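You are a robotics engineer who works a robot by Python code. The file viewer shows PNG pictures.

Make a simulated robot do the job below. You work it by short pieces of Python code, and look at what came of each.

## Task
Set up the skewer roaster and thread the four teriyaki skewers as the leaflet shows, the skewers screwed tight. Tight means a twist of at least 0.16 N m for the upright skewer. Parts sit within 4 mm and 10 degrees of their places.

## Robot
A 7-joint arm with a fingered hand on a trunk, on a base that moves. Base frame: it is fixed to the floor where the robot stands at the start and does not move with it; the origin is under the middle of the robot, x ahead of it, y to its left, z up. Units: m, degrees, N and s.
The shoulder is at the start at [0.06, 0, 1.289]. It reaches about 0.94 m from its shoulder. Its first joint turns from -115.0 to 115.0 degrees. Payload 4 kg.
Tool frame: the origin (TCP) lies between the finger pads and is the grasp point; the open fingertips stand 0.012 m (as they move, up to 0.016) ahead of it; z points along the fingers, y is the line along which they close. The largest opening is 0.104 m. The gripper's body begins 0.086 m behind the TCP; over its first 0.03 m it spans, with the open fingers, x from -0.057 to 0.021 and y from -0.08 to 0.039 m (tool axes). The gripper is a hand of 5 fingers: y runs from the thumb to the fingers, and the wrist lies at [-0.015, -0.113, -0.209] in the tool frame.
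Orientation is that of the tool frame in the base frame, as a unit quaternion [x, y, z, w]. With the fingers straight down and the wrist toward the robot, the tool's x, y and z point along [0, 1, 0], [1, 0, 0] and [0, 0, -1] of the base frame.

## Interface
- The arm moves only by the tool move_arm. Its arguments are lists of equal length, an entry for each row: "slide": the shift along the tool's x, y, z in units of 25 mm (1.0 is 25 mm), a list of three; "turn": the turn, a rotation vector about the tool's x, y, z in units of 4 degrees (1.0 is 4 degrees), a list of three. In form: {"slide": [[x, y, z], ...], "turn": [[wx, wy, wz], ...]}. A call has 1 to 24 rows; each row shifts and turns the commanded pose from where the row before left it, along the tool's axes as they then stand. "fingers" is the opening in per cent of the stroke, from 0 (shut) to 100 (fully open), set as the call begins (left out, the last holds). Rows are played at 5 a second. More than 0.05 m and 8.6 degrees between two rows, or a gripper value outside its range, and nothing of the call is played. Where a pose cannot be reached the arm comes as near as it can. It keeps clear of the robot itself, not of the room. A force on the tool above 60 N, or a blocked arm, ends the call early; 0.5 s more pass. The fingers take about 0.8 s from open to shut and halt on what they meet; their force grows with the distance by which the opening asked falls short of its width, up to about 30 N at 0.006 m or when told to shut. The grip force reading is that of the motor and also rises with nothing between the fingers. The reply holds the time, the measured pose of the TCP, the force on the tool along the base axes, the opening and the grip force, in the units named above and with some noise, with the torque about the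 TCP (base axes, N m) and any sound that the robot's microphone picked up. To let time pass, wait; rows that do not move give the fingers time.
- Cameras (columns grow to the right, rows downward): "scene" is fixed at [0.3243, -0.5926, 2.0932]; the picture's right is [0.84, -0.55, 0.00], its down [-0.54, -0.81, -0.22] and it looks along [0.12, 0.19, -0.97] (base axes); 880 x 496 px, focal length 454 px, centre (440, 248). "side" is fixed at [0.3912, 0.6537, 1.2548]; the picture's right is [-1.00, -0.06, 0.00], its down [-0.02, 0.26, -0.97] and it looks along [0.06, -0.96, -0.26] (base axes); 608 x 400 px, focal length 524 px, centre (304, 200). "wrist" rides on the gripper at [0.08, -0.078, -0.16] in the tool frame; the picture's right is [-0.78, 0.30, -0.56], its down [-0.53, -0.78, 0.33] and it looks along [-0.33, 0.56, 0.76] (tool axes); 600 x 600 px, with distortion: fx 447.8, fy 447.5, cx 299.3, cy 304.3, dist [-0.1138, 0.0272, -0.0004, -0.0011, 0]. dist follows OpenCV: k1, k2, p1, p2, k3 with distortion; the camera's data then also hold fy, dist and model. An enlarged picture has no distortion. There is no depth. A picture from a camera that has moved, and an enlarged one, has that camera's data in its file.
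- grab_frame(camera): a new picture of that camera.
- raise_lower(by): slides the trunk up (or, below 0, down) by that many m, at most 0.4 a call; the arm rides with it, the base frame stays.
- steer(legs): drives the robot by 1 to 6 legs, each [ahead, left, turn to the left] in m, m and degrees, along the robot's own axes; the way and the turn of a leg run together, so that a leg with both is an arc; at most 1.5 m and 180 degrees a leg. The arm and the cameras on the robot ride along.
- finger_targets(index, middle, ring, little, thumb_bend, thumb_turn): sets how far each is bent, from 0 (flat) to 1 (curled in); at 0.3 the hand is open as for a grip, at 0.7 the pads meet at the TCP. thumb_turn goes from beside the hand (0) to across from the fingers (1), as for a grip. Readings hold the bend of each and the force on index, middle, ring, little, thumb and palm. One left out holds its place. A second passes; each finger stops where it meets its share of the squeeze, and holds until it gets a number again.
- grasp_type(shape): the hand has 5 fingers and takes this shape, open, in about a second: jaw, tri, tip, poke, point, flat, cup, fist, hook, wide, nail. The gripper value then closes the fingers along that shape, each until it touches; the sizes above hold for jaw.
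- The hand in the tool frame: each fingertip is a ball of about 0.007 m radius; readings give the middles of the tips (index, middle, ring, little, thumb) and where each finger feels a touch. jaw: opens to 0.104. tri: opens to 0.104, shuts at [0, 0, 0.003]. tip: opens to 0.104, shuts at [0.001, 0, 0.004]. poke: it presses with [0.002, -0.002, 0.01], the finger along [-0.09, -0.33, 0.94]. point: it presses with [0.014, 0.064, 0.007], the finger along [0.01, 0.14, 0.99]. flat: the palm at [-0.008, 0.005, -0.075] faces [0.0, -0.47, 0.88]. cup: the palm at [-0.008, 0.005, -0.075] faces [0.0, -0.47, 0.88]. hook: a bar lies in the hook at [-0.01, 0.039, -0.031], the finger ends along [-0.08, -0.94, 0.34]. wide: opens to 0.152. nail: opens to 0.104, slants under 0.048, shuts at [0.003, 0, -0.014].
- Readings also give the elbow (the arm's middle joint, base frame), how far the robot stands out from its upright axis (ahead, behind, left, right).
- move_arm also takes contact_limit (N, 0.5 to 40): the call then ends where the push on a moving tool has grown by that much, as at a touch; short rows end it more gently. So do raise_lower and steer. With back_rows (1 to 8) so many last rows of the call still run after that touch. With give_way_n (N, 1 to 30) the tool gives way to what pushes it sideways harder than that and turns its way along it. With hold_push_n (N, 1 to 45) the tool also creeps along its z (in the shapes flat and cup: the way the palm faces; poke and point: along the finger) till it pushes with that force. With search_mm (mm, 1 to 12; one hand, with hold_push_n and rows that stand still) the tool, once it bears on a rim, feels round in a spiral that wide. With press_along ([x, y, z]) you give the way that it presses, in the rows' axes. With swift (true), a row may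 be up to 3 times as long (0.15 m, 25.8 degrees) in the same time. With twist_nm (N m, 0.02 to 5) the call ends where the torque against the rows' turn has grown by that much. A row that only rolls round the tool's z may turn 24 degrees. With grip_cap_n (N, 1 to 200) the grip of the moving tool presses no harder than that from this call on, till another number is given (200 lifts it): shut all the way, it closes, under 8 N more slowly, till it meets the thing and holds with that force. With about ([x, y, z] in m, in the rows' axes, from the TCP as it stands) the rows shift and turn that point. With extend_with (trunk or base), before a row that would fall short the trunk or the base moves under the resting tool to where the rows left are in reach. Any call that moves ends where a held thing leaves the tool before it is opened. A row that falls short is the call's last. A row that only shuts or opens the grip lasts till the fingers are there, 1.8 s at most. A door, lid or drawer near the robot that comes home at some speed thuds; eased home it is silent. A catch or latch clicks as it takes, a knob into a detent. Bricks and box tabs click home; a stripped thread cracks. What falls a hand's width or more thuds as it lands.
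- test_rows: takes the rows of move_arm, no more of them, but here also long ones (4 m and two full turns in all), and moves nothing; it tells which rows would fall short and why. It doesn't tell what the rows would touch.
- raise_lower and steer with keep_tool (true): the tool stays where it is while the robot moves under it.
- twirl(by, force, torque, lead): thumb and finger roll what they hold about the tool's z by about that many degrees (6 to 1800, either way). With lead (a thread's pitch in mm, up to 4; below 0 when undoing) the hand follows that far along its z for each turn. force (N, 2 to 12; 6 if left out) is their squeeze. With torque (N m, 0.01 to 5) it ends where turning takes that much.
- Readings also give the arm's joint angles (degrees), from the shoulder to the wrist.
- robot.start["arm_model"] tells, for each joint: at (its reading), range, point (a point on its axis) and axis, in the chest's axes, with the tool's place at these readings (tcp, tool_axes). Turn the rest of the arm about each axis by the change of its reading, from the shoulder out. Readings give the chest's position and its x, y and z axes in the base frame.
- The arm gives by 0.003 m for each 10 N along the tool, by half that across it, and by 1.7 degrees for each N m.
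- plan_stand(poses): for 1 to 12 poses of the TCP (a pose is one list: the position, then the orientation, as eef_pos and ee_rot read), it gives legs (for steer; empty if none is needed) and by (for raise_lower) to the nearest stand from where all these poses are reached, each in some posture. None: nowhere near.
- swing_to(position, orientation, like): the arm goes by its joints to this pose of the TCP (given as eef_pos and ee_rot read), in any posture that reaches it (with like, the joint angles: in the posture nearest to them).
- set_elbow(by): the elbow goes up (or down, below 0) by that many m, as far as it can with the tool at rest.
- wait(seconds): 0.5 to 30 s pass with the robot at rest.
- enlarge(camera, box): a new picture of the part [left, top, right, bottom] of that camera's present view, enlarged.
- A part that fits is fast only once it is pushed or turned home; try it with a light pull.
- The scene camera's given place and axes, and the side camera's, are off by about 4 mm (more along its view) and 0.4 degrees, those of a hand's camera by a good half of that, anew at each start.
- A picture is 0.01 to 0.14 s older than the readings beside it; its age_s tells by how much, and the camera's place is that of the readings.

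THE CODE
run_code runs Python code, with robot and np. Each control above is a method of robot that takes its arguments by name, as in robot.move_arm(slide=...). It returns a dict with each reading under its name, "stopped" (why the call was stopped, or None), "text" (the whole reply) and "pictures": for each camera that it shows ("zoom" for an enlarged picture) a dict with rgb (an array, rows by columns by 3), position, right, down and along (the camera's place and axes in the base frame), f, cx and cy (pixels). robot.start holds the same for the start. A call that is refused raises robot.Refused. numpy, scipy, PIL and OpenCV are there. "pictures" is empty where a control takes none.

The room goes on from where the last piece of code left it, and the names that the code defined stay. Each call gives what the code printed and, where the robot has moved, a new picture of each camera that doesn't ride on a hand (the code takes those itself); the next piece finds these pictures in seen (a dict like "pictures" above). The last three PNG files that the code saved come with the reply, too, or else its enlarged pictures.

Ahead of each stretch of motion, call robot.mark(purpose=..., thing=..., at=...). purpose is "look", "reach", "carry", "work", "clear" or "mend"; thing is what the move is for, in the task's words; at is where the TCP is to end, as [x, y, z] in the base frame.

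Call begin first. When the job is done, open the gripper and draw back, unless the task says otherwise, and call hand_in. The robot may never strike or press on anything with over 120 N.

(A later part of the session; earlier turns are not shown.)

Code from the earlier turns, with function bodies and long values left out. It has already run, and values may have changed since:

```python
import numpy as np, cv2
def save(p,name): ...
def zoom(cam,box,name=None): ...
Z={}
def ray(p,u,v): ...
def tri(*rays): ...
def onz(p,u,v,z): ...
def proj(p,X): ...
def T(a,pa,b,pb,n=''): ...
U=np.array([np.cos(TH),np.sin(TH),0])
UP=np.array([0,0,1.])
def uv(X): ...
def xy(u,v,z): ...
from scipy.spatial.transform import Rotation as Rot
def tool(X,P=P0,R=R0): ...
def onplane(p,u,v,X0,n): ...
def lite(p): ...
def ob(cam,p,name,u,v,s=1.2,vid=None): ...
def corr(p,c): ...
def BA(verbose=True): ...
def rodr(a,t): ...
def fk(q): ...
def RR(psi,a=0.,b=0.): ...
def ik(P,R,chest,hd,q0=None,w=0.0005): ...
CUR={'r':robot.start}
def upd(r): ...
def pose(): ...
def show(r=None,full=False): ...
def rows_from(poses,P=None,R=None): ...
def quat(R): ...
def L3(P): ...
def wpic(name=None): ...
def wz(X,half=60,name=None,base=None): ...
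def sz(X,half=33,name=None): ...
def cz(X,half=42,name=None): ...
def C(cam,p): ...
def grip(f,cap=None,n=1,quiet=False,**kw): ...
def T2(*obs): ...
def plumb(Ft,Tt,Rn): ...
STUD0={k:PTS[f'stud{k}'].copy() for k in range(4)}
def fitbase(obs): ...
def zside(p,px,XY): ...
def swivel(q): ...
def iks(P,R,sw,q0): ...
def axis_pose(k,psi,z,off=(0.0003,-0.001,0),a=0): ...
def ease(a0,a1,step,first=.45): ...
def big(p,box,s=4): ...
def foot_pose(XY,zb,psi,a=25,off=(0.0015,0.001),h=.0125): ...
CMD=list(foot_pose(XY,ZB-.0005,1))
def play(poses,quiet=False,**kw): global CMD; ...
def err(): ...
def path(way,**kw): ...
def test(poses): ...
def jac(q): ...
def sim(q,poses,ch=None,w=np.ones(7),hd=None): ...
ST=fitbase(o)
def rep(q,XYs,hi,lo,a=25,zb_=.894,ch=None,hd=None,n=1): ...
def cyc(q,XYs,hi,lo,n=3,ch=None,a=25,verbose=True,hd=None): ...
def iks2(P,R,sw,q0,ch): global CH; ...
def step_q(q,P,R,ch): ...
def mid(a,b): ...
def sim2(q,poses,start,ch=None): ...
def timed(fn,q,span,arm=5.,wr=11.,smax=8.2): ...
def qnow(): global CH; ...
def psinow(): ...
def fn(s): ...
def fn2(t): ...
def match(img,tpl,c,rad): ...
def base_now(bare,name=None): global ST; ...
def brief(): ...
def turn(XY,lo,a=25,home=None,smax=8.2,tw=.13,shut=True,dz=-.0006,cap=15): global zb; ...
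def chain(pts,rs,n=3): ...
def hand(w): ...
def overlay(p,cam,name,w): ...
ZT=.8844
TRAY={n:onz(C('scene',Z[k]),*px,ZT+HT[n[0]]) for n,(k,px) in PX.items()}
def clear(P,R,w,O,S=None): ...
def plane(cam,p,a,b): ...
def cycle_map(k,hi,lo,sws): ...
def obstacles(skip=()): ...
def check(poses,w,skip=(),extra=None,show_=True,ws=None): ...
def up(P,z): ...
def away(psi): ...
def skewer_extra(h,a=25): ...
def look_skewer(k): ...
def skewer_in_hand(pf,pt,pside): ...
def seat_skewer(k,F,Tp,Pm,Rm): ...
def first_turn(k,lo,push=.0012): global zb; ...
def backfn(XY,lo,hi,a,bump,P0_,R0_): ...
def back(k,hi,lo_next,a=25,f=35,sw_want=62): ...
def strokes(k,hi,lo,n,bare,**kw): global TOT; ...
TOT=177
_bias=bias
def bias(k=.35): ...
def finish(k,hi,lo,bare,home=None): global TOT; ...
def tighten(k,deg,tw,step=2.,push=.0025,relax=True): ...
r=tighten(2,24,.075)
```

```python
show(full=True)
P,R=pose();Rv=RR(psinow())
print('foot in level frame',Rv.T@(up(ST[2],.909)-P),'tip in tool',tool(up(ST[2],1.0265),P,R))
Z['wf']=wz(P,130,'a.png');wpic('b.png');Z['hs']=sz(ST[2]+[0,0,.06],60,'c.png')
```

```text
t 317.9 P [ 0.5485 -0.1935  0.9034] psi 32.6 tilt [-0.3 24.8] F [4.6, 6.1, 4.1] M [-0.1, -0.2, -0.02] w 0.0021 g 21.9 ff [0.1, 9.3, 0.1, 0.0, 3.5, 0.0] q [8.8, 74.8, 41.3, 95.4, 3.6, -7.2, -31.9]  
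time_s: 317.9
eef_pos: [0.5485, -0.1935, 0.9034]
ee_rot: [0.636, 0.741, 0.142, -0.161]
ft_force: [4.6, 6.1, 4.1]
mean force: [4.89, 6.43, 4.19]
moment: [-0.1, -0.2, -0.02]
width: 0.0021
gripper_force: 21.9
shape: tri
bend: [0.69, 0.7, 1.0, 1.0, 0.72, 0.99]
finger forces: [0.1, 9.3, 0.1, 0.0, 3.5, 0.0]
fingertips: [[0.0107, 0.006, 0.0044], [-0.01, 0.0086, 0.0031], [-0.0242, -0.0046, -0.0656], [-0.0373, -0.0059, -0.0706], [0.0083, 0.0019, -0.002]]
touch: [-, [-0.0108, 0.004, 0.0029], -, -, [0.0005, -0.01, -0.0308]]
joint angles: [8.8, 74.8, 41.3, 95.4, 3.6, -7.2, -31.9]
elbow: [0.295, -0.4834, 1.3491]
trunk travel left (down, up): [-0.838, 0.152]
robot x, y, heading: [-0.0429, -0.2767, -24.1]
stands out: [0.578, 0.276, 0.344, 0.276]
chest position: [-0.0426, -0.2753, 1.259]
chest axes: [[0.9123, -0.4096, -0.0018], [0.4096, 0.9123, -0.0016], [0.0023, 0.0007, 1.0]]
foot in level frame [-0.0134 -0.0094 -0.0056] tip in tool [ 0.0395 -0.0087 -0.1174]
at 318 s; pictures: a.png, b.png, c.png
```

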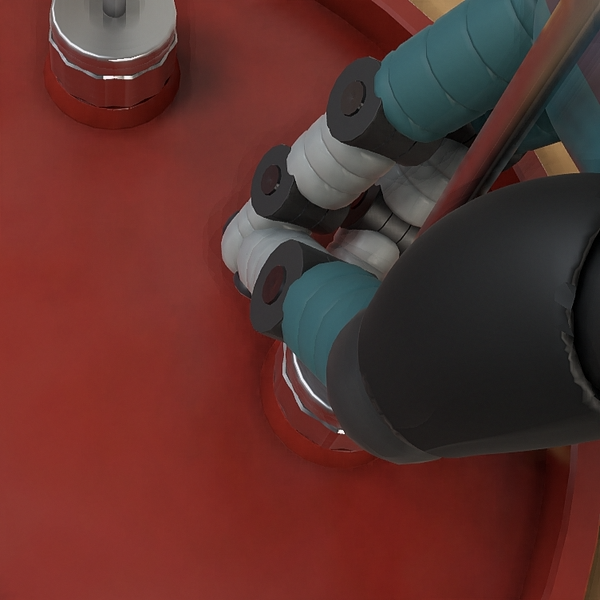

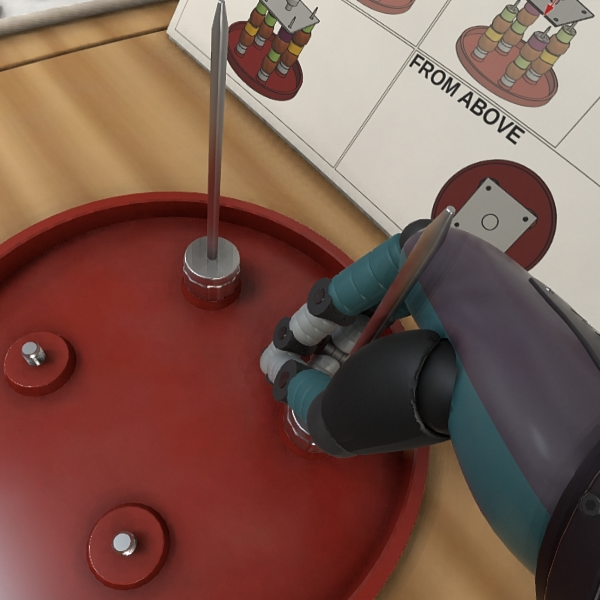

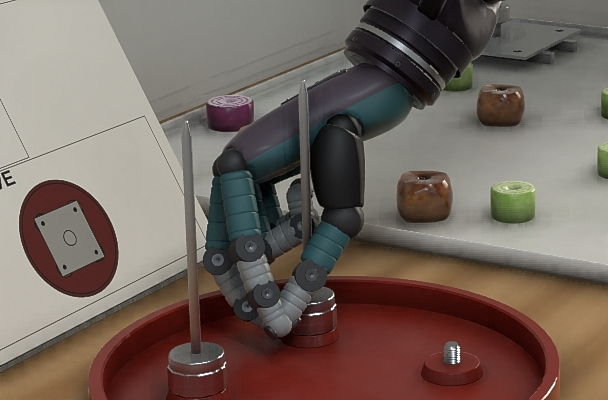

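```python
P,R=pose();robot.mark(purpose='mend',thing='skewer',at=L3(foot_pose(ST[2],.8925,78)[0]))
a=(P+[0,0,.005]-xy(.002,.001,0),R);b=(P+[0,0,.011]-xy(.002,.001,0),R)
r=play([a,b,b],fingers=50);bias(.8)
base_now([0,3])
zb=.8925
poses=path([foot_pose(ST[2],zb+.008,50),foot_pose(ST[2],zb,78,h=.0115)],v0=.02,v1=.012,wmax=7);check(poses,.046,skip=('foot2',))
r=play(poses[:4],quiet=True);r=play(poses[4:],fingers=36);bias()
Z['wf']=wz(pose()[0],110,'a.png');print(proj(C('wrist',Z['wf']),up(ST[2],.9095)));base_now([0,3]);print(uv(STUD0[2]-ST[2]))
```

```text
t 319.1 P [ 0.5454 -0.1955  0.9149] psi 32.1 tilt [-0.1 25. ] F [0.6, 0.5, -0.4] M [-0.02, 0.01, -0.01] w 0.0479 g 0.1 ff [0.0, 0.0, 0.0, 0.0, 0.0, 0.1] q [8.8, 72.6, 41.2, 97.0, 4.7, -7.5, -31.1]  
   err uvz mm [-0.  -2.1  0.5] rot [ 0.12  0.29 -0.53]
0 ['side']; 3 ['scene', 'side']; base shift uv mm [  0.2 -12.5] turn -3.86 res [0.01, 0.01]
8 rows; clear [(5, 'rod2'), (9, 'rod2'), (14, 'rod2'), (13, 'rim'), (11, 'rim')] min 5.3 rod2 
  q end [ 10.  85.  51.  70. -12.  43. -57.] sw 54 maxstep [2. 2. 2. 5. 3. 8. 4.] margin 57.0 elbow zmin 1.29
t 322.1 P [ 0.5434 -0.2102  0.9042] psi 77.4 tilt [ 0.  25.2] F [-0.1, -0.7, 0.4] M [0.01, -0.01, -0.01] w 0.0362 g 0.1 ff [0.1, 0.0, 0.0, 0.0, 0.1, 0.0] q [9.5, 85.1, 50.3, 69.7, -12.0, 42.9, -56.4]  
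   err uvz mm [1.5 0.6 0.2] rot [ 0.07  0.15 -0.56]
[290.6757 275.3797]
0 ['scene', 'side']; 3 ['scene', 'side']; base shift uv mm [  0.1 -12.3] turn -3.75 res [0.1, 0.1]
[0.003  0.0151 0.    ]
at 322 s; pictures: scene, side, a.png
```

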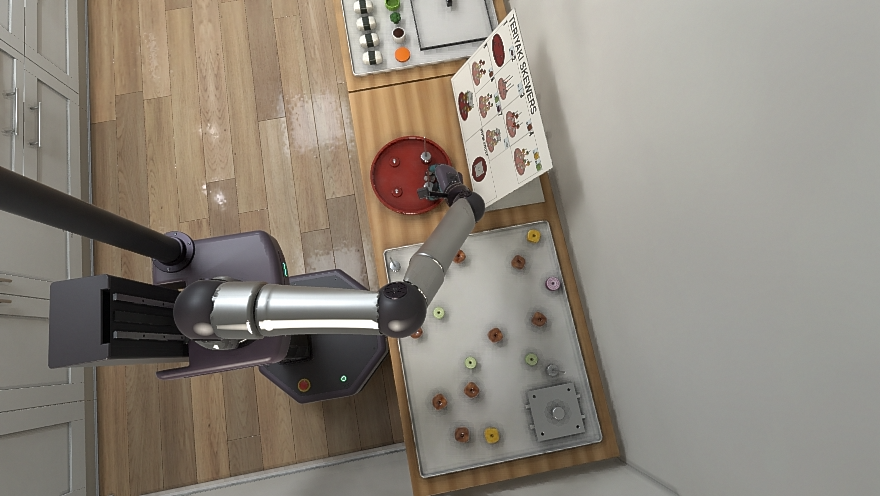

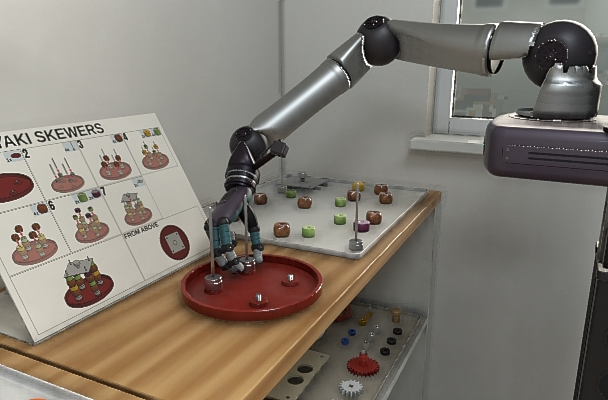

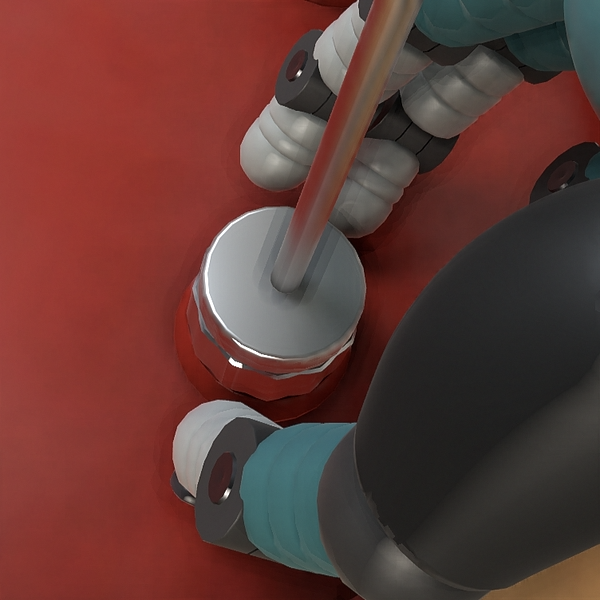

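```python
P,R=pose();F=onz(C('wrist',Z['wf']),285,282.5,.9095);print(RR(psinow()).T@(F-P)*1000)
r=grip(0,cap=28,n=2);print(r['fingertips'])
d=STUD0[2]-ST[2];un=d/np.linalg.norm(d);P,R=CMD
robot.mark(purpose='mend',thing='roaster base',at=L3(P+d))
r=play(path([(P+d+un*.0035+[0,0,.0005],R)],vmax=.004,v0=.002,v1=.002));print(r['fingertips'])
base_now([0,3]);Z['wf']=wz(pose()[0],110,'a.png')
```

```text
[ 3.3711 -1.4256 -5.3   ]
t 324.0 P [ 0.5414 -0.2097  0.9047] psi 77.4 tilt [ 0.  25.2] F [-2.7, -0.7, 0.7] M [0.12, -0.08, 0.06] w 0.0174 g 28.1 ff [9.9, 12.7, 0.0, 0.0, 25.9, 0.1] q [9.6, 85.2, 50.4, 69.8, -12.0, 42.9, -56.6]  
   > mean force: [-0.48, -0.02, 0.27]
   > touch: [[0.0072, 0.0123, 0.003], [-0.0082, 0.0135, 0.008], -, -, [-0.0006, -0.0128, 0.0029]]
[[0.0089, 0.0148, 0.0041], [-0.0101, 0.0163, 0.0043], [-0.0254, -0.0077, -0.0632], [-0.0362, -0.0072, -0.0677], [0.0004, -0.0165, 0.0036]]
t 325.6 P [ 0.5532 -0.1969  0.9041] psi 77.5 tilt [ 0.2 25.1] F [-2.0, -5.9, 1.1] M [0.06, -0.03, 0.07] w 0.0167 g 27.7 ff [10.1, 13.0, 0.0, 0.0, 29.1, 0.0] q [6.9, 85.7, 50.3, 66.8, -11.7, 43.5, -55.5]  
   > touch: [[0.0067, 0.0099, 0.0035], [-0.0084, 0.0122, 0.007], -, -, [-0.0013, -0.0132, 0.0037]]
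   err uvz mm [ 0.6 -2.2 -0.5] rot [-0.14  0.22 -0.52]
[[0.0104, 0.014, 0.003], [-0.0112, 0.0168, 0.003], [-0.0251, -0.004, -0.066], [-0.0368, -0.0054, -0.0697], [-0.0018, -0.0183, 0.003]]
0 ['scene', 'side']; 3 ['scene', 'side']; base shift uv mm [ 3.5 -0.3] turn 0.25 res [0.02, 0.02]
at 326 s; pictures: scene, side, a.png
```

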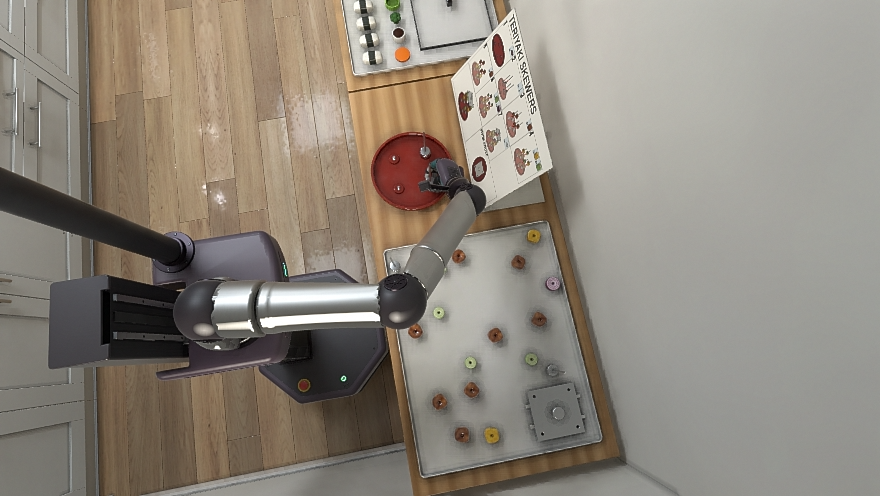

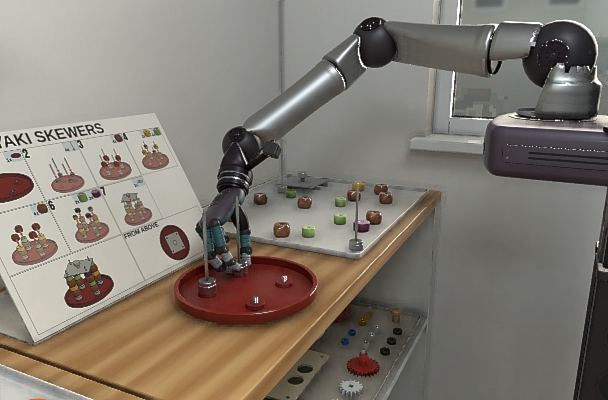

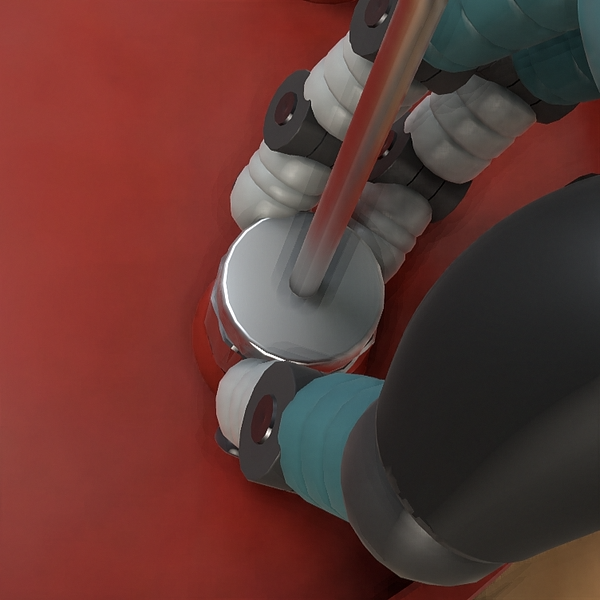

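```python
P,R=CMD
robot.mark(purpose='work',thing='skewer',at=L3(P))
r=play(path([(P-un*.0035-U*.0015,R)],vmax=.003,v0=.002,v1=.002)+[(P-un*.0035-U*.0015,R)]*2)
def tighten(k,deg,want,step=1.5):
    P,R=CMD[0].copy(),CMD[1].copy();c=ST[k];m0=CUR['r']['moment'][2]
    poses=[]
    for i in range(1,int(deg/step)+1):
        Rz=Rot.from_euler('z',-step*i,degrees=True).as_matrix();poses.append((c+Rz@(P-c),Rz@R))
    r=play(poses,twist_nm=max(.04,want-m0),quiet=True);print('tighten from',m0,end=' ');brief()
    r=upd(robot.wait(seconds=.5));print(r['moment'],r['mean force'],r['finger forces'],r['touch']);return r
r=tighten(2,12,.245)
base_now([0,3]);Z['wf']=wz(pose()[0],110,'a.png')
```

```text
t 326.7 P [ 0.5528 -0.1972  0.9044] psi 77.3 tilt [ 0.1 24.8] F [3.2, -2.5, -0.3] M [0.0, -0.11, 0.05] w 0.0167 g 28.3 ff [14.2, 16.0, 0.0, 0.1, 26.4, 0.1] q [7.3, 85.4, 50.4, 67.6, -11.8, 42.8, -55.7]  
   > mean force: [2.47, -2.82, 0.03]
   > touch: [[0.0059, 0.0102, 0.0019], [-0.008, 0.013, 0.0069], -, -, [-0.0011, -0.0129, 0.0033]]
   err uvz mm [ 2.5  0.8 -0.2] rot [-0.17 -0.12 -0.67]
tighten from 0.05 t 328.9 psi 70 F [1.3, -1.5, 0.0] Mz 0.25 err [0. 0. 0.] q [  9.  84.  49.  73. -10.  34. -51.] sw 52 elbow z 1.2994 stopped in row 7: the torque grew by the amount asked; the commanded pose is now the measured one 
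[0.07, -0.03, 0.29] [0.72, -0.57, 0.44] [21.0, 14.5, 0.0, 0.0, 28.0, 0.0] [[0.0047, 0.0118, 0.0045], [-0.008, 0.0129, 0.005], None, None, [-0.0016, -0.013, 0.003]]
0 ['scene', 'side']; 3 ['scene', 'side']; base shift uv mm [ 3.5 -0.3] turn 0.25 res [0.03, 0.03]
at 329 s; pictures: scene, side, a.png
```

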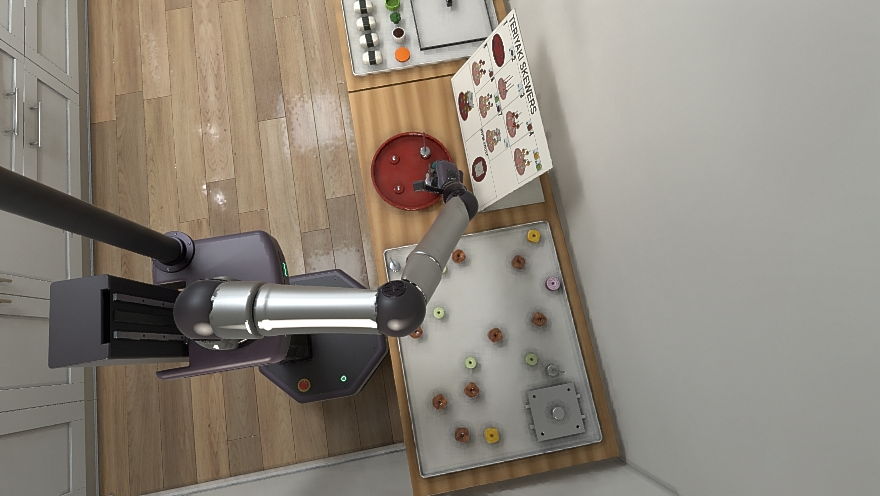

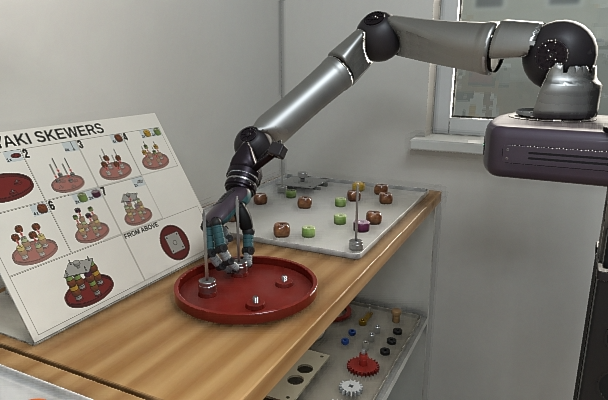

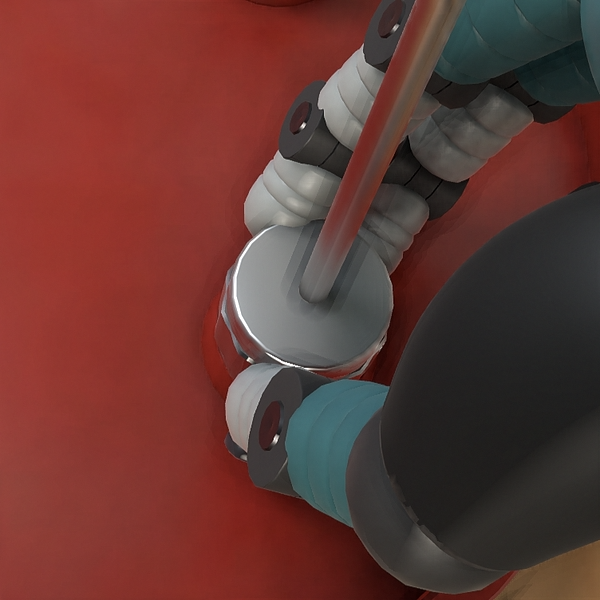

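```python
O=obstacles(('s1',))
print([(ps,int(1000*clear(*foot_pose(TRAY['s1'],ZT,ps,h=.0155),.036,O)[0])) for ps in range(-90,91,15)])
P,R=CMD;psi=psinow()
for ps in(-75,-10,0,15,75):
    Pg,Rg=foot_pose(TRAY['s1'],ZT,ps,h=.0175)
    way=[(P+[0,0,.045]+away(psi)*.016,R,.025),(up(P,1.04)+away(psi)*.022+xy(-.01,-.04,0),R),(up(Pg,1.06)+away(ps)*.010,Rg),(Pg,Rg,.03)]
    poses=[tuple(CMD)]+path(way,blend=[.02,.04,.035],v0=.008,v1=.005);print(ps);res,_=check(poses,.037)
```

```text
[(-90, 0), (-75, 3), (-60, -2), (-45, -3), (-30, -3), (-15, -3), (0, -2), (15, -2), (30, -3), (45, -3), (60, -1), (75, 3), (90, 4)]
-75
32 rows; clear [(4, 'foot2'), (4, 'foot2'), (14, 'foot2'), (10, 'rod2'), (3, 'rod2'), (6, 'rod2'), (6, 's1'), (4, 'trayrim')] min 3.3 rod2 
  q end [-10.  69.  31. 127.  70. -75.  39.] sw 35 maxstep [3. 6. 4. 7. 8. 8. 5.] margin 11.0 elbow zmin 1.3
-10
23 rows; clear [(4, 'foot2'), (4, 'foot2'), (14, 'foot2'), (10, 'rod2'), (3, 'rod2'), (6, 'rod2'), (6, 's1'), (0, 'trayrim')] min -0.7 trayrim 
  q end [ 43.  79.  35. 137.  -4. -57. -22.] sw 50 maxstep [5. 9. 5. 8. 5. 8. 4.] margin 4.0 elbow zmin 1.3
0
22 rows; clear [(4, 'foot2'), (4, 'foot2'), (13, 'foot2'), (10, 'rod2'), (3, 'rod2'), (5, 'rod2'), (6, 's1'), (0, 'trayrim')] min -0.6 trayrim 
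  q end [ 50.  79.  38. 135.  -7. -44. -33.] sw 52 maxstep [5. 8. 5. 9. 4. 8. 3.] margin 7.0 elbow zmin 1.3
15
20 rows; clear [(4, 'foot2'), (4, 'foot2'), (13, 'foot2'), (10, 'rod2'), (3, 'rod2'), (5, 'rod2'), (6, 's1'), (0, 'trayrim')] min -0.8 trayrim 
  q end [ 56.  79.  41. 130.  -8. -25. -45.] sw 53 maxstep [7. 6. 5. 9. 3. 8. 3.] margin 13.0 elbow zmin 1.3
75
17 rows; clear [(4, 'foot2'), (4, 'foot2'), (14, 'foot2'), (9, 'rod2'), (3, 'rod2'), (7, 'rod2'), (6, 's1'), (3, 'trayrim')] min 3.6 rod2 
  q end [ 45.  77.  46. 104. -17.  35. -70.] sw 50 maxstep [7. 5. 3. 7. 2. 3. 3.] margin 42.0 elbow zmin 1.3
at 329 s; pictures: none, as the robot has not moved
```

```python
ps=84
Pg,Rg=foot_pose(TRAY['s1'],ZT,ps,h=.0185)
way=[(P+[0,0,.045]+away(psi)*.016,R,.025),(up(P,1.055)+away(psi)*.025+xy(-.005,-.025,0),R),(up(Pg,1.06)+away(ps)*.010,Rg),(Pg,Rg,.03)]
poses=[tuple(CMD)]+path(way,blend=[.02,.035,.035],v0=.008,v1=.005);res,_=check(poses,.037)
assert min(res)[0]>.003
robot.mark(purpose='reach',thing='skewer',at=L3(Pg))
r=play(poses,fingers=36);bias()
Z['wf']=wz(pose()[0],110,'a.png');Z['hs']=sz(TRAY['s1'],33,'b.png')
print(proj(C('wrist',Z['wf']),TRAY['s1']),proj(C('side',Z['hs']),TRAY['s1']))
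```

```text
18 rows; clear [(4, 'foot2'), (4, 'foot2'), (13, 'foot2'), (13, 'rod2'), (8, 'rod2'), (6, 'rod2'), (6, 's1'), (5, 's1')] min 4.8 foot2 
  q end [ 41.  78.  47. 101. -19.  42. -73.] sw 50 maxstep [6. 4. 3. 6. 2. 3. 4.] margin 46.0 elbow zmin 1.3
t 334.8 P [ 0.342  -0.3439  0.9002] psi 83.7 tilt [-0.2 24.8] F [0.8, 0.3, -0.5] M [0.0, -0.01, -0.03] w 0.039 g 0.1 ff [0.0, 0.0, 0.0, 0.1, 0.0, 0.0] q [41.2, 78.1, 46.3, 101.1, -18.6, 41.2, -73.1]  
   err uvz mm [-3.4  0.3 -2.7] rot [ 0.1  -0.26 -0.35]
[316.0084 289.2628] [307.3076 201.5968]
at 335 s; pictures: scene, side, a.png, b.png
```

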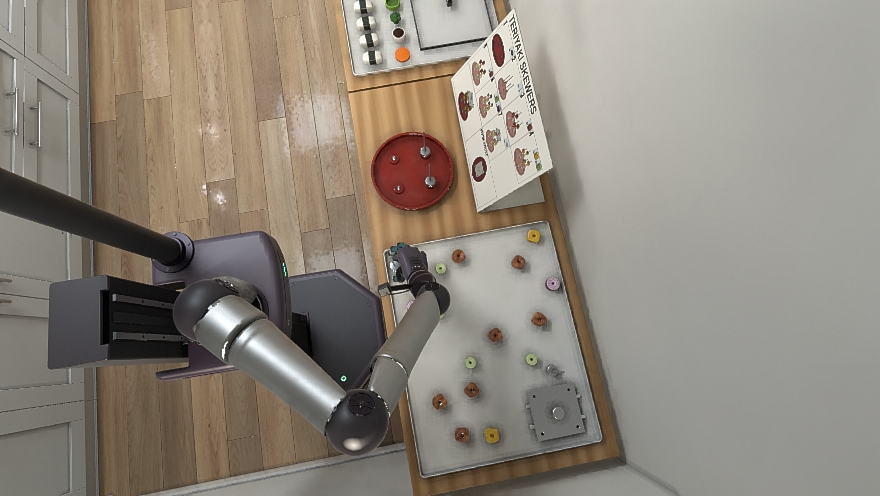

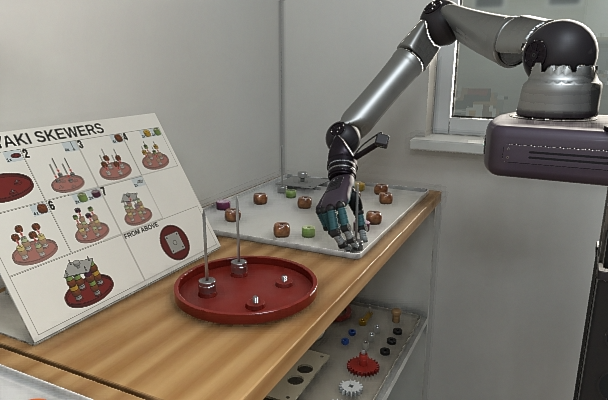

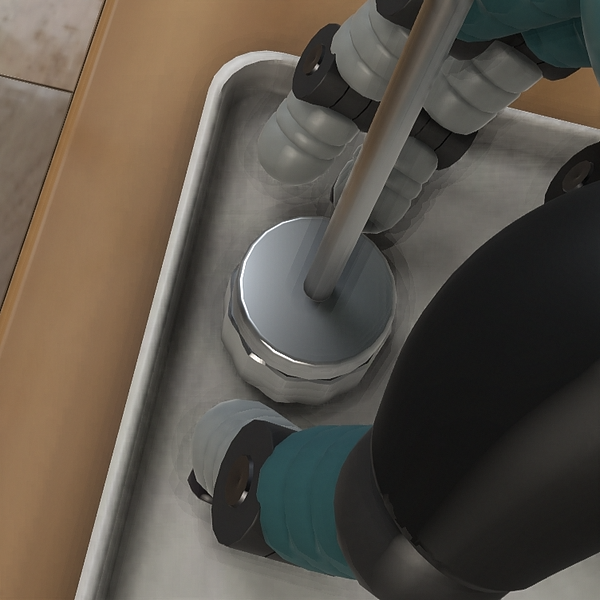

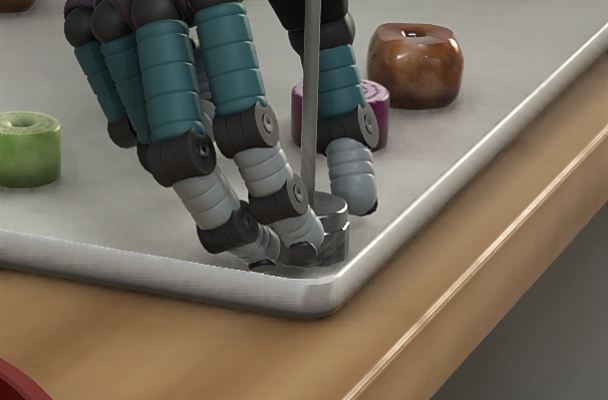

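```python
F=onz(C('wrist',Z['wf']),317.5,289,ZT+.017);print(uv(F-TRAY['s1']))
_bias(.6)
Pg,Rg=foot_pose(F,ZT,84,h=.0153)
r=play([mid(tuple(CMD),(Pg,Rg)),(Pg,Rg)],fingers=31)
r=grip(0,cap=14)
del TRAY['s1']
base_now([0,3])
for pm,um in((20,.47),(0,.48),(40,.45)):
    Ph,Rh=foot_pose(ST[0],.9013+.007,44,h=.0153)
    way=[(up(Pg,.955),Rg,.025),(xy(um,-.02,.96),RR(pm,25)),(up(Ph,.955),RR(35,25)),(Ph,Rh,.015)]
    poses=path(way,vmax=.04,blend=[.03,.06,.025],v0=.006,v1=.004,acc=.01);res,_=check(poses,.022,extra=skewer_extra(.0153))
```

```text
[ 0.0003  0.0003 -0.0004]
t 335.7 P [ 0.3462 -0.3458  0.9003] psi 83.7 tilt [-0.2 24.8] F [-0.5, 0.4, 0.5] M [-0.01, -0.01, 0.02] w 0.0297 g 0.1 ff [0.0, 0.1, 0.0, 0.0, 0.0, 0.0] q [41.0, 78.2, 46.4, 100.4, -18.5, 41.7, -73.1]  
   err uvz mm [ 1.  -0.   0.6] rot [ 0.1  -0.26 -0.35]
t 337.0 P [ 0.3461 -0.3461  0.9004] psi 83.7 tilt [-0.2 24.8] F [0.3, 0.8, 0.7] M [-0.06, 0.0, 0.02] w 0.0212 g 9.9 ff [3.1, 2.8, 0.0, 0.0, 5.3, 0.1] q [41.0, 78.2, 46.4, 100.4, -18.5, 41.7, -73.1]  
   > mean force: [-0.2, -0.14, 0.23]
   > touch: [[0.0063, 0.0112, 0.0033], [-0.0071, 0.0136, 0.0039], -, -, [-0.0015, -0.0131, 0.0032]]
0 ['scene', 'side']; 3 ['scene', 'side']; base shift uv mm [ 3.5 -0.3] turn 0.25 res [0.03, 0.03]
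20 rows; clear [(4, 'trayrim'), (13, 'trayrim'), (8, 'stud0'), (2, 'stud0')] min 2.6 stud0 
  q end [ -2.  73.  44.  98.  19.  -9. -46.] sw 44 maxstep [ 7.  3.  1.  6.  6. 10.  4.] margin 26.0 elbow zmin 1.34
24 rows; clear [(4, 'trayrim'), (13, 'trayrim'), (8, 'stud0'), (2, 'stud0')] min 2.6 stud0 
  q end [ -1.  74.  45.  98.  26.  -9. -54.] sw 46 maxstep [ 5.  3.  2.  5.  6. 10.  5.] margin 22.0 elbow zmin 1.34
18 rows; clear [(4, 'trayrim'), (13, 'trayrim'), (8, 'stud0'), (2, 'stud0')] min 2.6 stud0 
  q end [ -3.  72.  43.  98.  14.  -8. -40.] sw 43 maxstep [ 7.  3.  1.  5.  5. 10.  5.] margin 30.0 elbow zmin 1.34
at 337 s; pictures: scene, side, 336_zoom.png, 337_zoom.png
```

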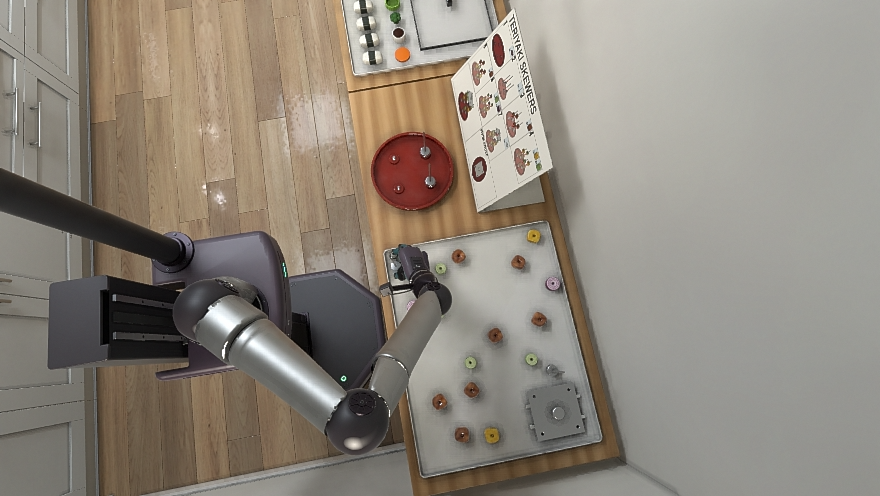

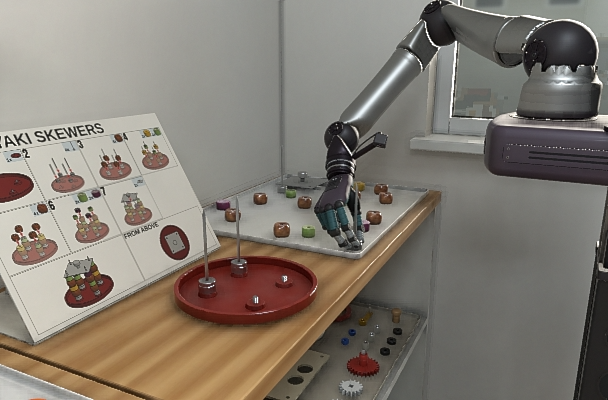

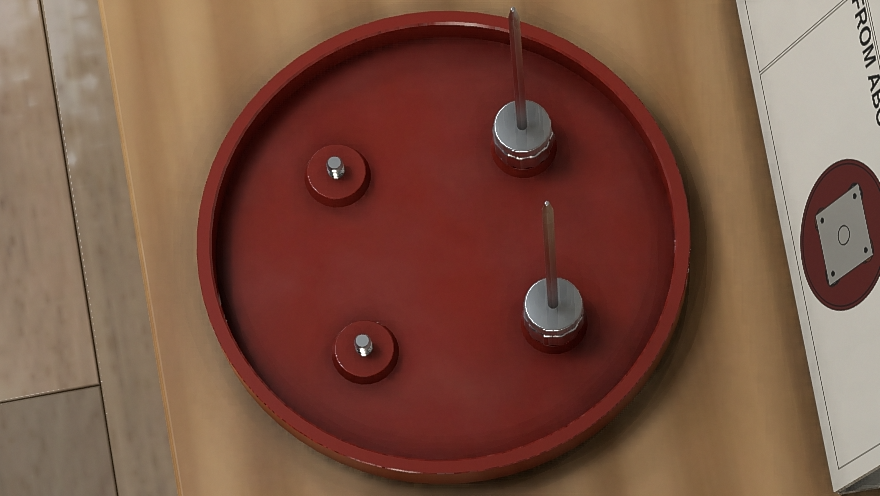

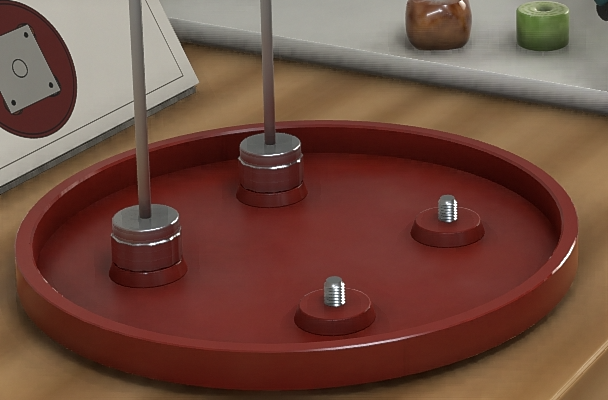

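```python
def after_stroke(q,k,hi,lo):
    o=sim2(q,[foot_pose(ST[k],.897,p) for p in ease(hi,lo,8,.55)],foot_pose(ST[k],.897,hi));return o[-1]
cands=[]
for pm,um,am,zm in((40,.45,25,.96),(55,.43,25,.96),(44,.44,25,.95),(44,.44,30,.96),(44,.44,20,.96),(44,.47,25,.98),(60,.43,25,.95)):
    way=[(up(Pg,.955),Rg,.025),(xy(um,-.02,zm),RR(pm,am)),(up(Ph,.95),RR(42,25)),(Ph,Rh,.015)]
    poses=path(way,vmax=.04,blend=[.03,.06,.025],v0=.006,v1=.004,acc=.01);res,qs=check(poses,.022,extra=skewer_extra(.0153),show_=False)
    qe=after_stroke(qs[-1],0,44,-120);c=min(res[2:-2]);cands.append(poses)
    print(pm,um,am,zm,len(poses),'clr',round(c[0]*1000),c[1],np.round(qs[-1]),np.round(qe),round(swivel(qe)))
```

```text
40 0.45 25 0.96 17 clr 16 rod2 [ -3.  72.  43.  98.  13.  -8. -39.] [ -42.   98.   67.   36.   95. -113.   25.] 70
55 0.43 25 0.96 15 clr 20 rod2 [ -3.  72.  42.  98.  10.  -8. -35.] [ -43.   97.   63.   36.   99. -112.   25.] 66
44 0.44 25 0.95 16 clr 18 rod2 [ -3.  72.  42.  98.  12.  -8. -38.] [ -42.   98.   67.   36.   96. -113.   25.] 70
44 0.44 30 0.96 16 clr 17 rod2 [ -3.  72.  42.  98.  12.  -8. -38.] [ -42.   98.   67.   36.   95. -113.   25.] 70
44 0.44 20 0.96 16 clr 19 rod2 [ -3.  72.  42.  98.  12.  -8. -37.] [ -43.   97.   66.   36.   96. -113.   25.] 69
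44 0.47 25 0.98 16 clr 11 rod2 [ -3.  72.  42.  98.  10.  -8. -36.] [ -43.   97.   64.   36.   98. -112.   25.] 67
60 0.43 25 0.95 15 clr 20 rod2 [ -3.  72.  42.  98.   9.  -8. -34.] [ -43.   96.   62.   36.  100. -112.   25.] 65
at 337 s; pictures: none, as the robot has not moved
```

```python
robot.mark(purpose='carry',thing='skewer',at=L3(Ph))
r=play(cands[1])
Pm,Rm=look_skewer(0)
```

```text
t 341.5 P [ 0.5091 -0.0811  0.9244] psi 43.7 tilt [ 0.1 25. ] F [0.5, 0.1, -0.9] M [0.05, -0.01, 0.01] w 0.02 g 13.5 ff [4.8, 7.1, 0.0, 0.0, 11.0, 0.0] q [-3.5, 71.2, 41.5, 98.1, 8.7, -7.8, -33.4]  
   > touch: [[0.0049, 0.0099, 0.0031], [-0.0076, 0.014, 0.0038], -, -, [-0.0016, -0.0115, 0.0029]]
   err uvz mm [2.1 0.1 0.8] rot [-0.05  0.05 -0.33]
at 342 s; pictures: scene, side, a.png, b.png, c.png
```

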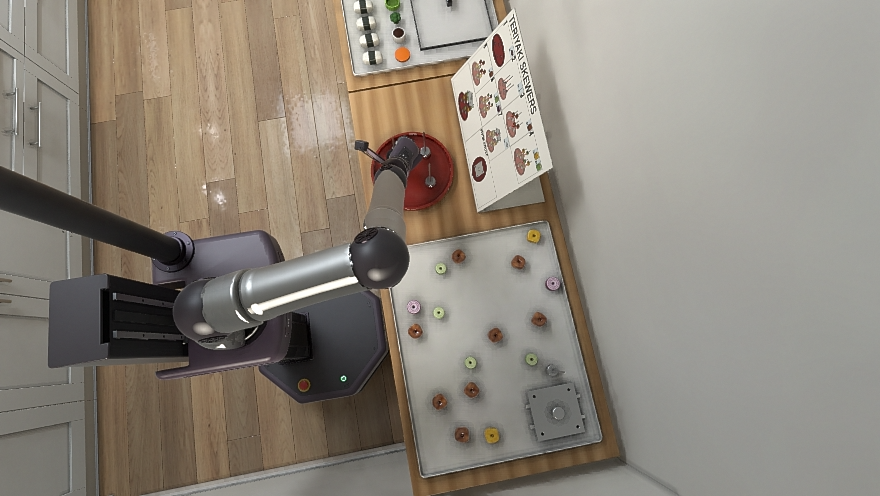

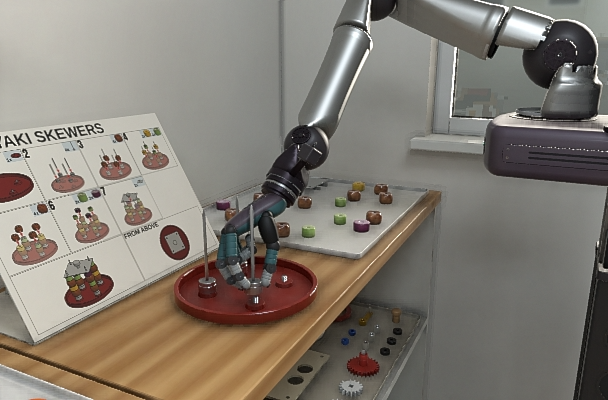

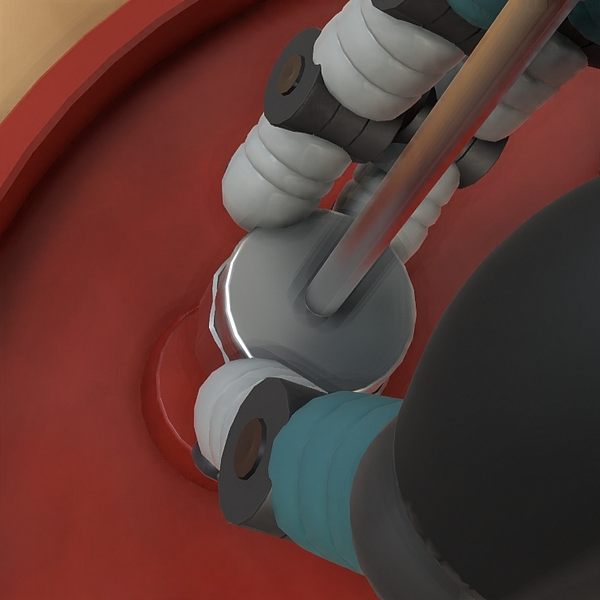

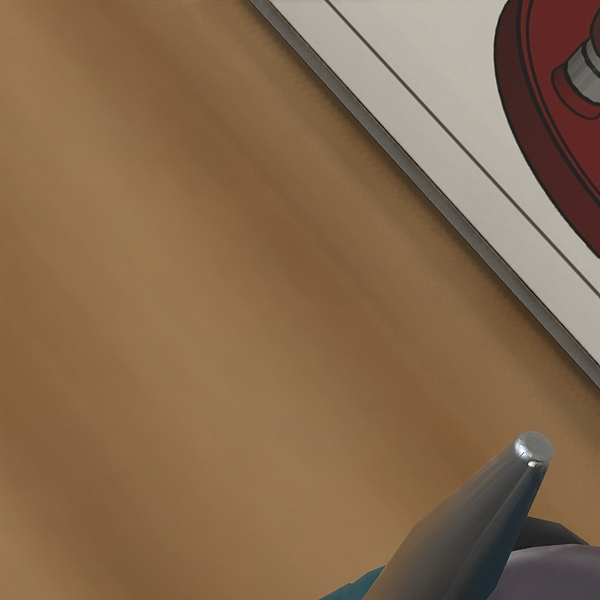

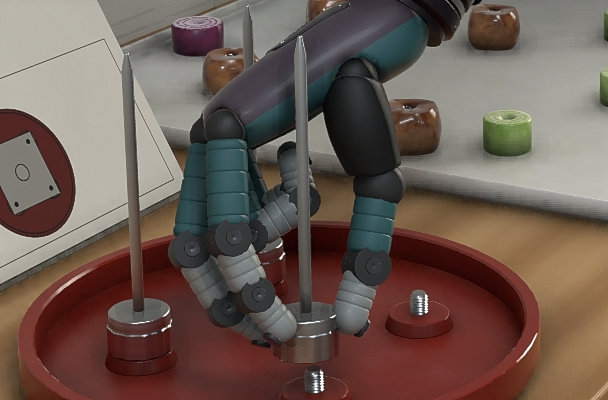

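```python
F,Tp,B=skewer_in_hand((321,302),(535,447),(301,38));print('bottom-stud',uv(B-ST[0])*1000)
F2,e=T2(('wrist','wf',(321,302)),('side','hs',(306,312.5)));print(uv(F2-F)*1000,e)
```

```text
tip [ 0.5121 -0.0933  1.0412] [0.22 0.22] lean uv deg [ 2.8056 -3.9163] foot in side [308.3968 312.3229]
bottom-stud [ 3.557  -2.3585  6.24  ]
[ 0.5366  0.2776 -0.2741] [0.44 0.44]
at 342 s; pictures: none, as the robot has not moved
```

```python
F=(F+F2)/2
def seat_skewer(k,F,Tp,Pm,Rm):
    bias(.6)
    Ft,Tt=tool(F,Pm,Rm),tool(Tp,Pm,Rm)
    Rn,Bt=plumb(Ft,Tt,Rm); Rn=Rn@Rm.T@CMD[1]
    Pn=ST[k]-(Rn@CMD[1].T@Rm)@Bt
    robot.mark(purpose='carry',thing='skewer',at=L3(Pn-[0,0,.004]))
    a=(Pn+[0,0,.003],Rn)
    poses=path([a],vmax=.003,wmax=1.8,v0=.003,v1=.002)+[(Pn+[0,0,z],Rn) for z in(.002,.001,0,-.0012,-.0024,-.0036,-.0048,-.006,-.007)]
    r=play(poses,contact_limit=3.5)
    P,R=pose();print('socket bottom - stud top',uv(P+R@Bt-ST[k])*1000)
    return Bt
Bt=seat_skewer(0,F,Tp,Pm,Rm)
Pm,Rm=look_skewer(0)
```

```text
t 344.1 P [ 0.5084 -0.077   0.9183] psi 43.6 tilt [ 0.8 20.3] F [-0.3, 0.5, 1.0] M [0.02, 0.03, 0.01] w 0.02 g 13.8 ff [5.2, 6.4, 0.0, 0.1, 11.9, 0.0] q [-9.9, 68.0, 36.2, 98.2, 11.9, -10.1, -32.4] STOP stopped in row 10: the force on the tool changed by as much as was asked; the commanded pose now lies on the row's line, as far along as the tool got
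   > touch: [[0.0055, 0.0098, 0.0031], [-0.0079, 0.0138, 0.0041], -, -, [-0.0012, -0.0122, 0.0031]]
   err uvz mm [0. 0. 0.] rot [0. 0. 0.]
socket bottom - stud top [2.3579 0.1123 0.1661]
at 344 s; pictures: scene, side, a.png, b.png, c.png
```

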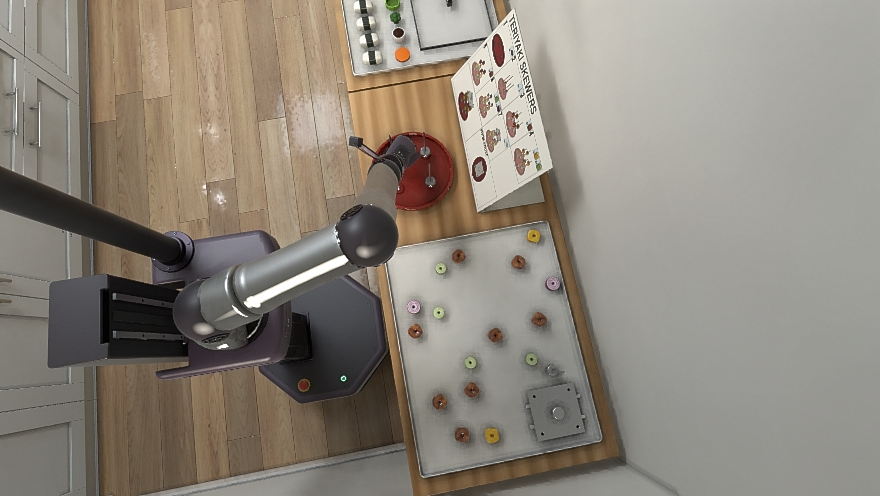

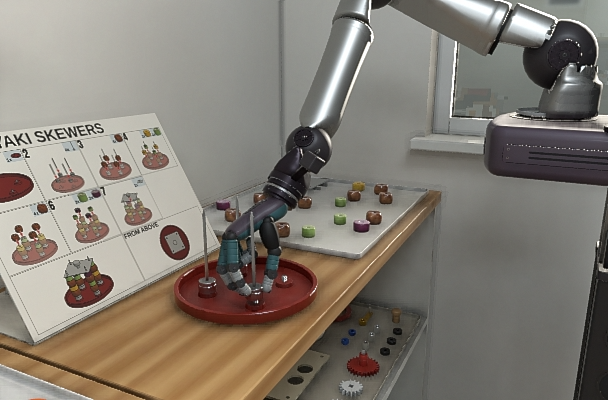

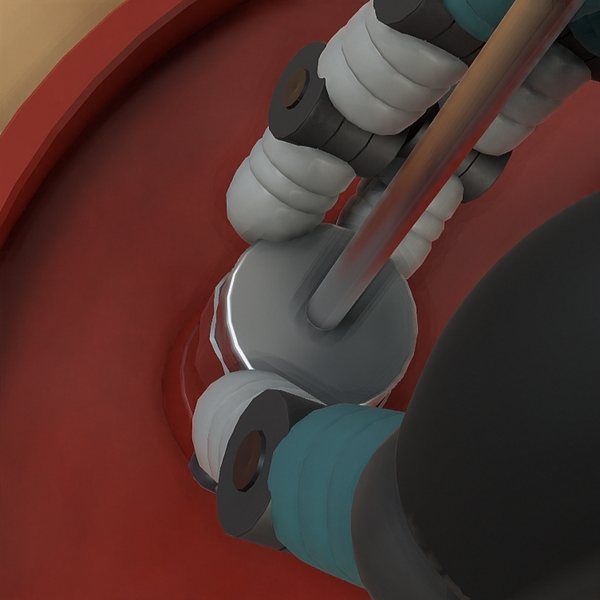

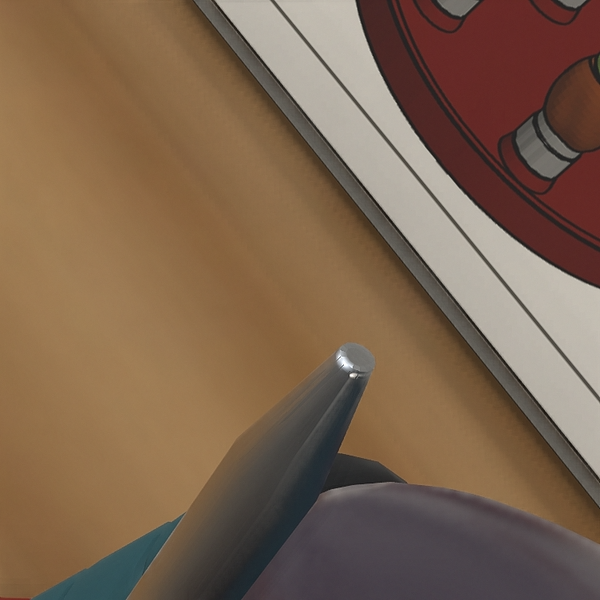

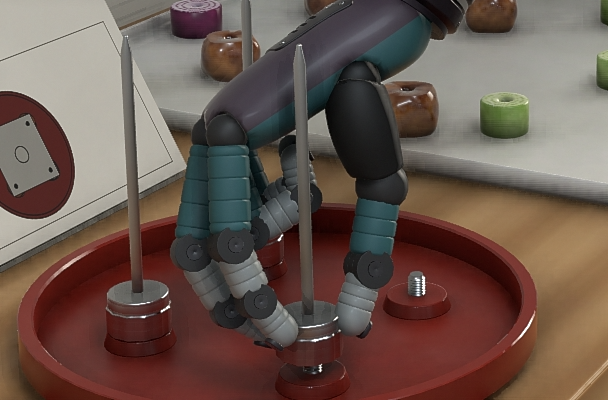

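```python
F,Tp,B=skewer_in_hand((323,315),(354,358),(299.5,46));print('bottom-stud',uv(B-ST[0])*1000)
d=(ST[0]-B)*[1,1,0];P,R=CMD
r=play([(P+d*.5+[0,0,.0005],R),(P+d+[0,0,.0005],R),(P+d+[0,0,.0005],R)]+[(P+d-[0,0,z],R) for z in(.0005,.0015,.0027,.004,.005,.006,.007)],contact_limit=3.5)
P,R=pose();print('socket bottom - stud top',uv(P+R@tool(B,Pm,Rm)-ST[0])*1000)
Pm,Rm=look_skewer(0)
```

```text
tip [ 0.5104 -0.0802  1.0347] [0.66 0.66] lean uv deg [0.6593 0.5907] foot in side [309.3571 311.9008]
bottom-stud [ 1.7044 -1.6801 -0.7711]
t 346.4 P [ 0.506  -0.0771  0.9144] psi 43.6 tilt [ 0.8 20.3] F [-1.2, -1.7, 0.4] M [-0.03, 0.02, -0.02] w 0.0191 g 13.8 ff [4.5, 8.1, 0.1, 0.0, 12.6, 0.1] q [-10.1, 68.4, 36.2, 98.3, 11.7, -10.6, -32.4] STOP stopped in row 9: the force on the tool changed by as much as was asked; the commanded pose now lies on the row's line, as far along as the tool got
   > touch: [[0.0055, 0.0093, 0.0028], [-0.008, 0.0145, 0.0037], -, -, [-0.0033, -0.0114, 0.0031]]
   err uvz mm [0. 0. 0.] rot [0. 0. 0.]
socket bottom - stud top [-0.4481 -2.7463 -4.6711]
at 346 s; pictures: scene, side, a.png, b.png, c.png
```

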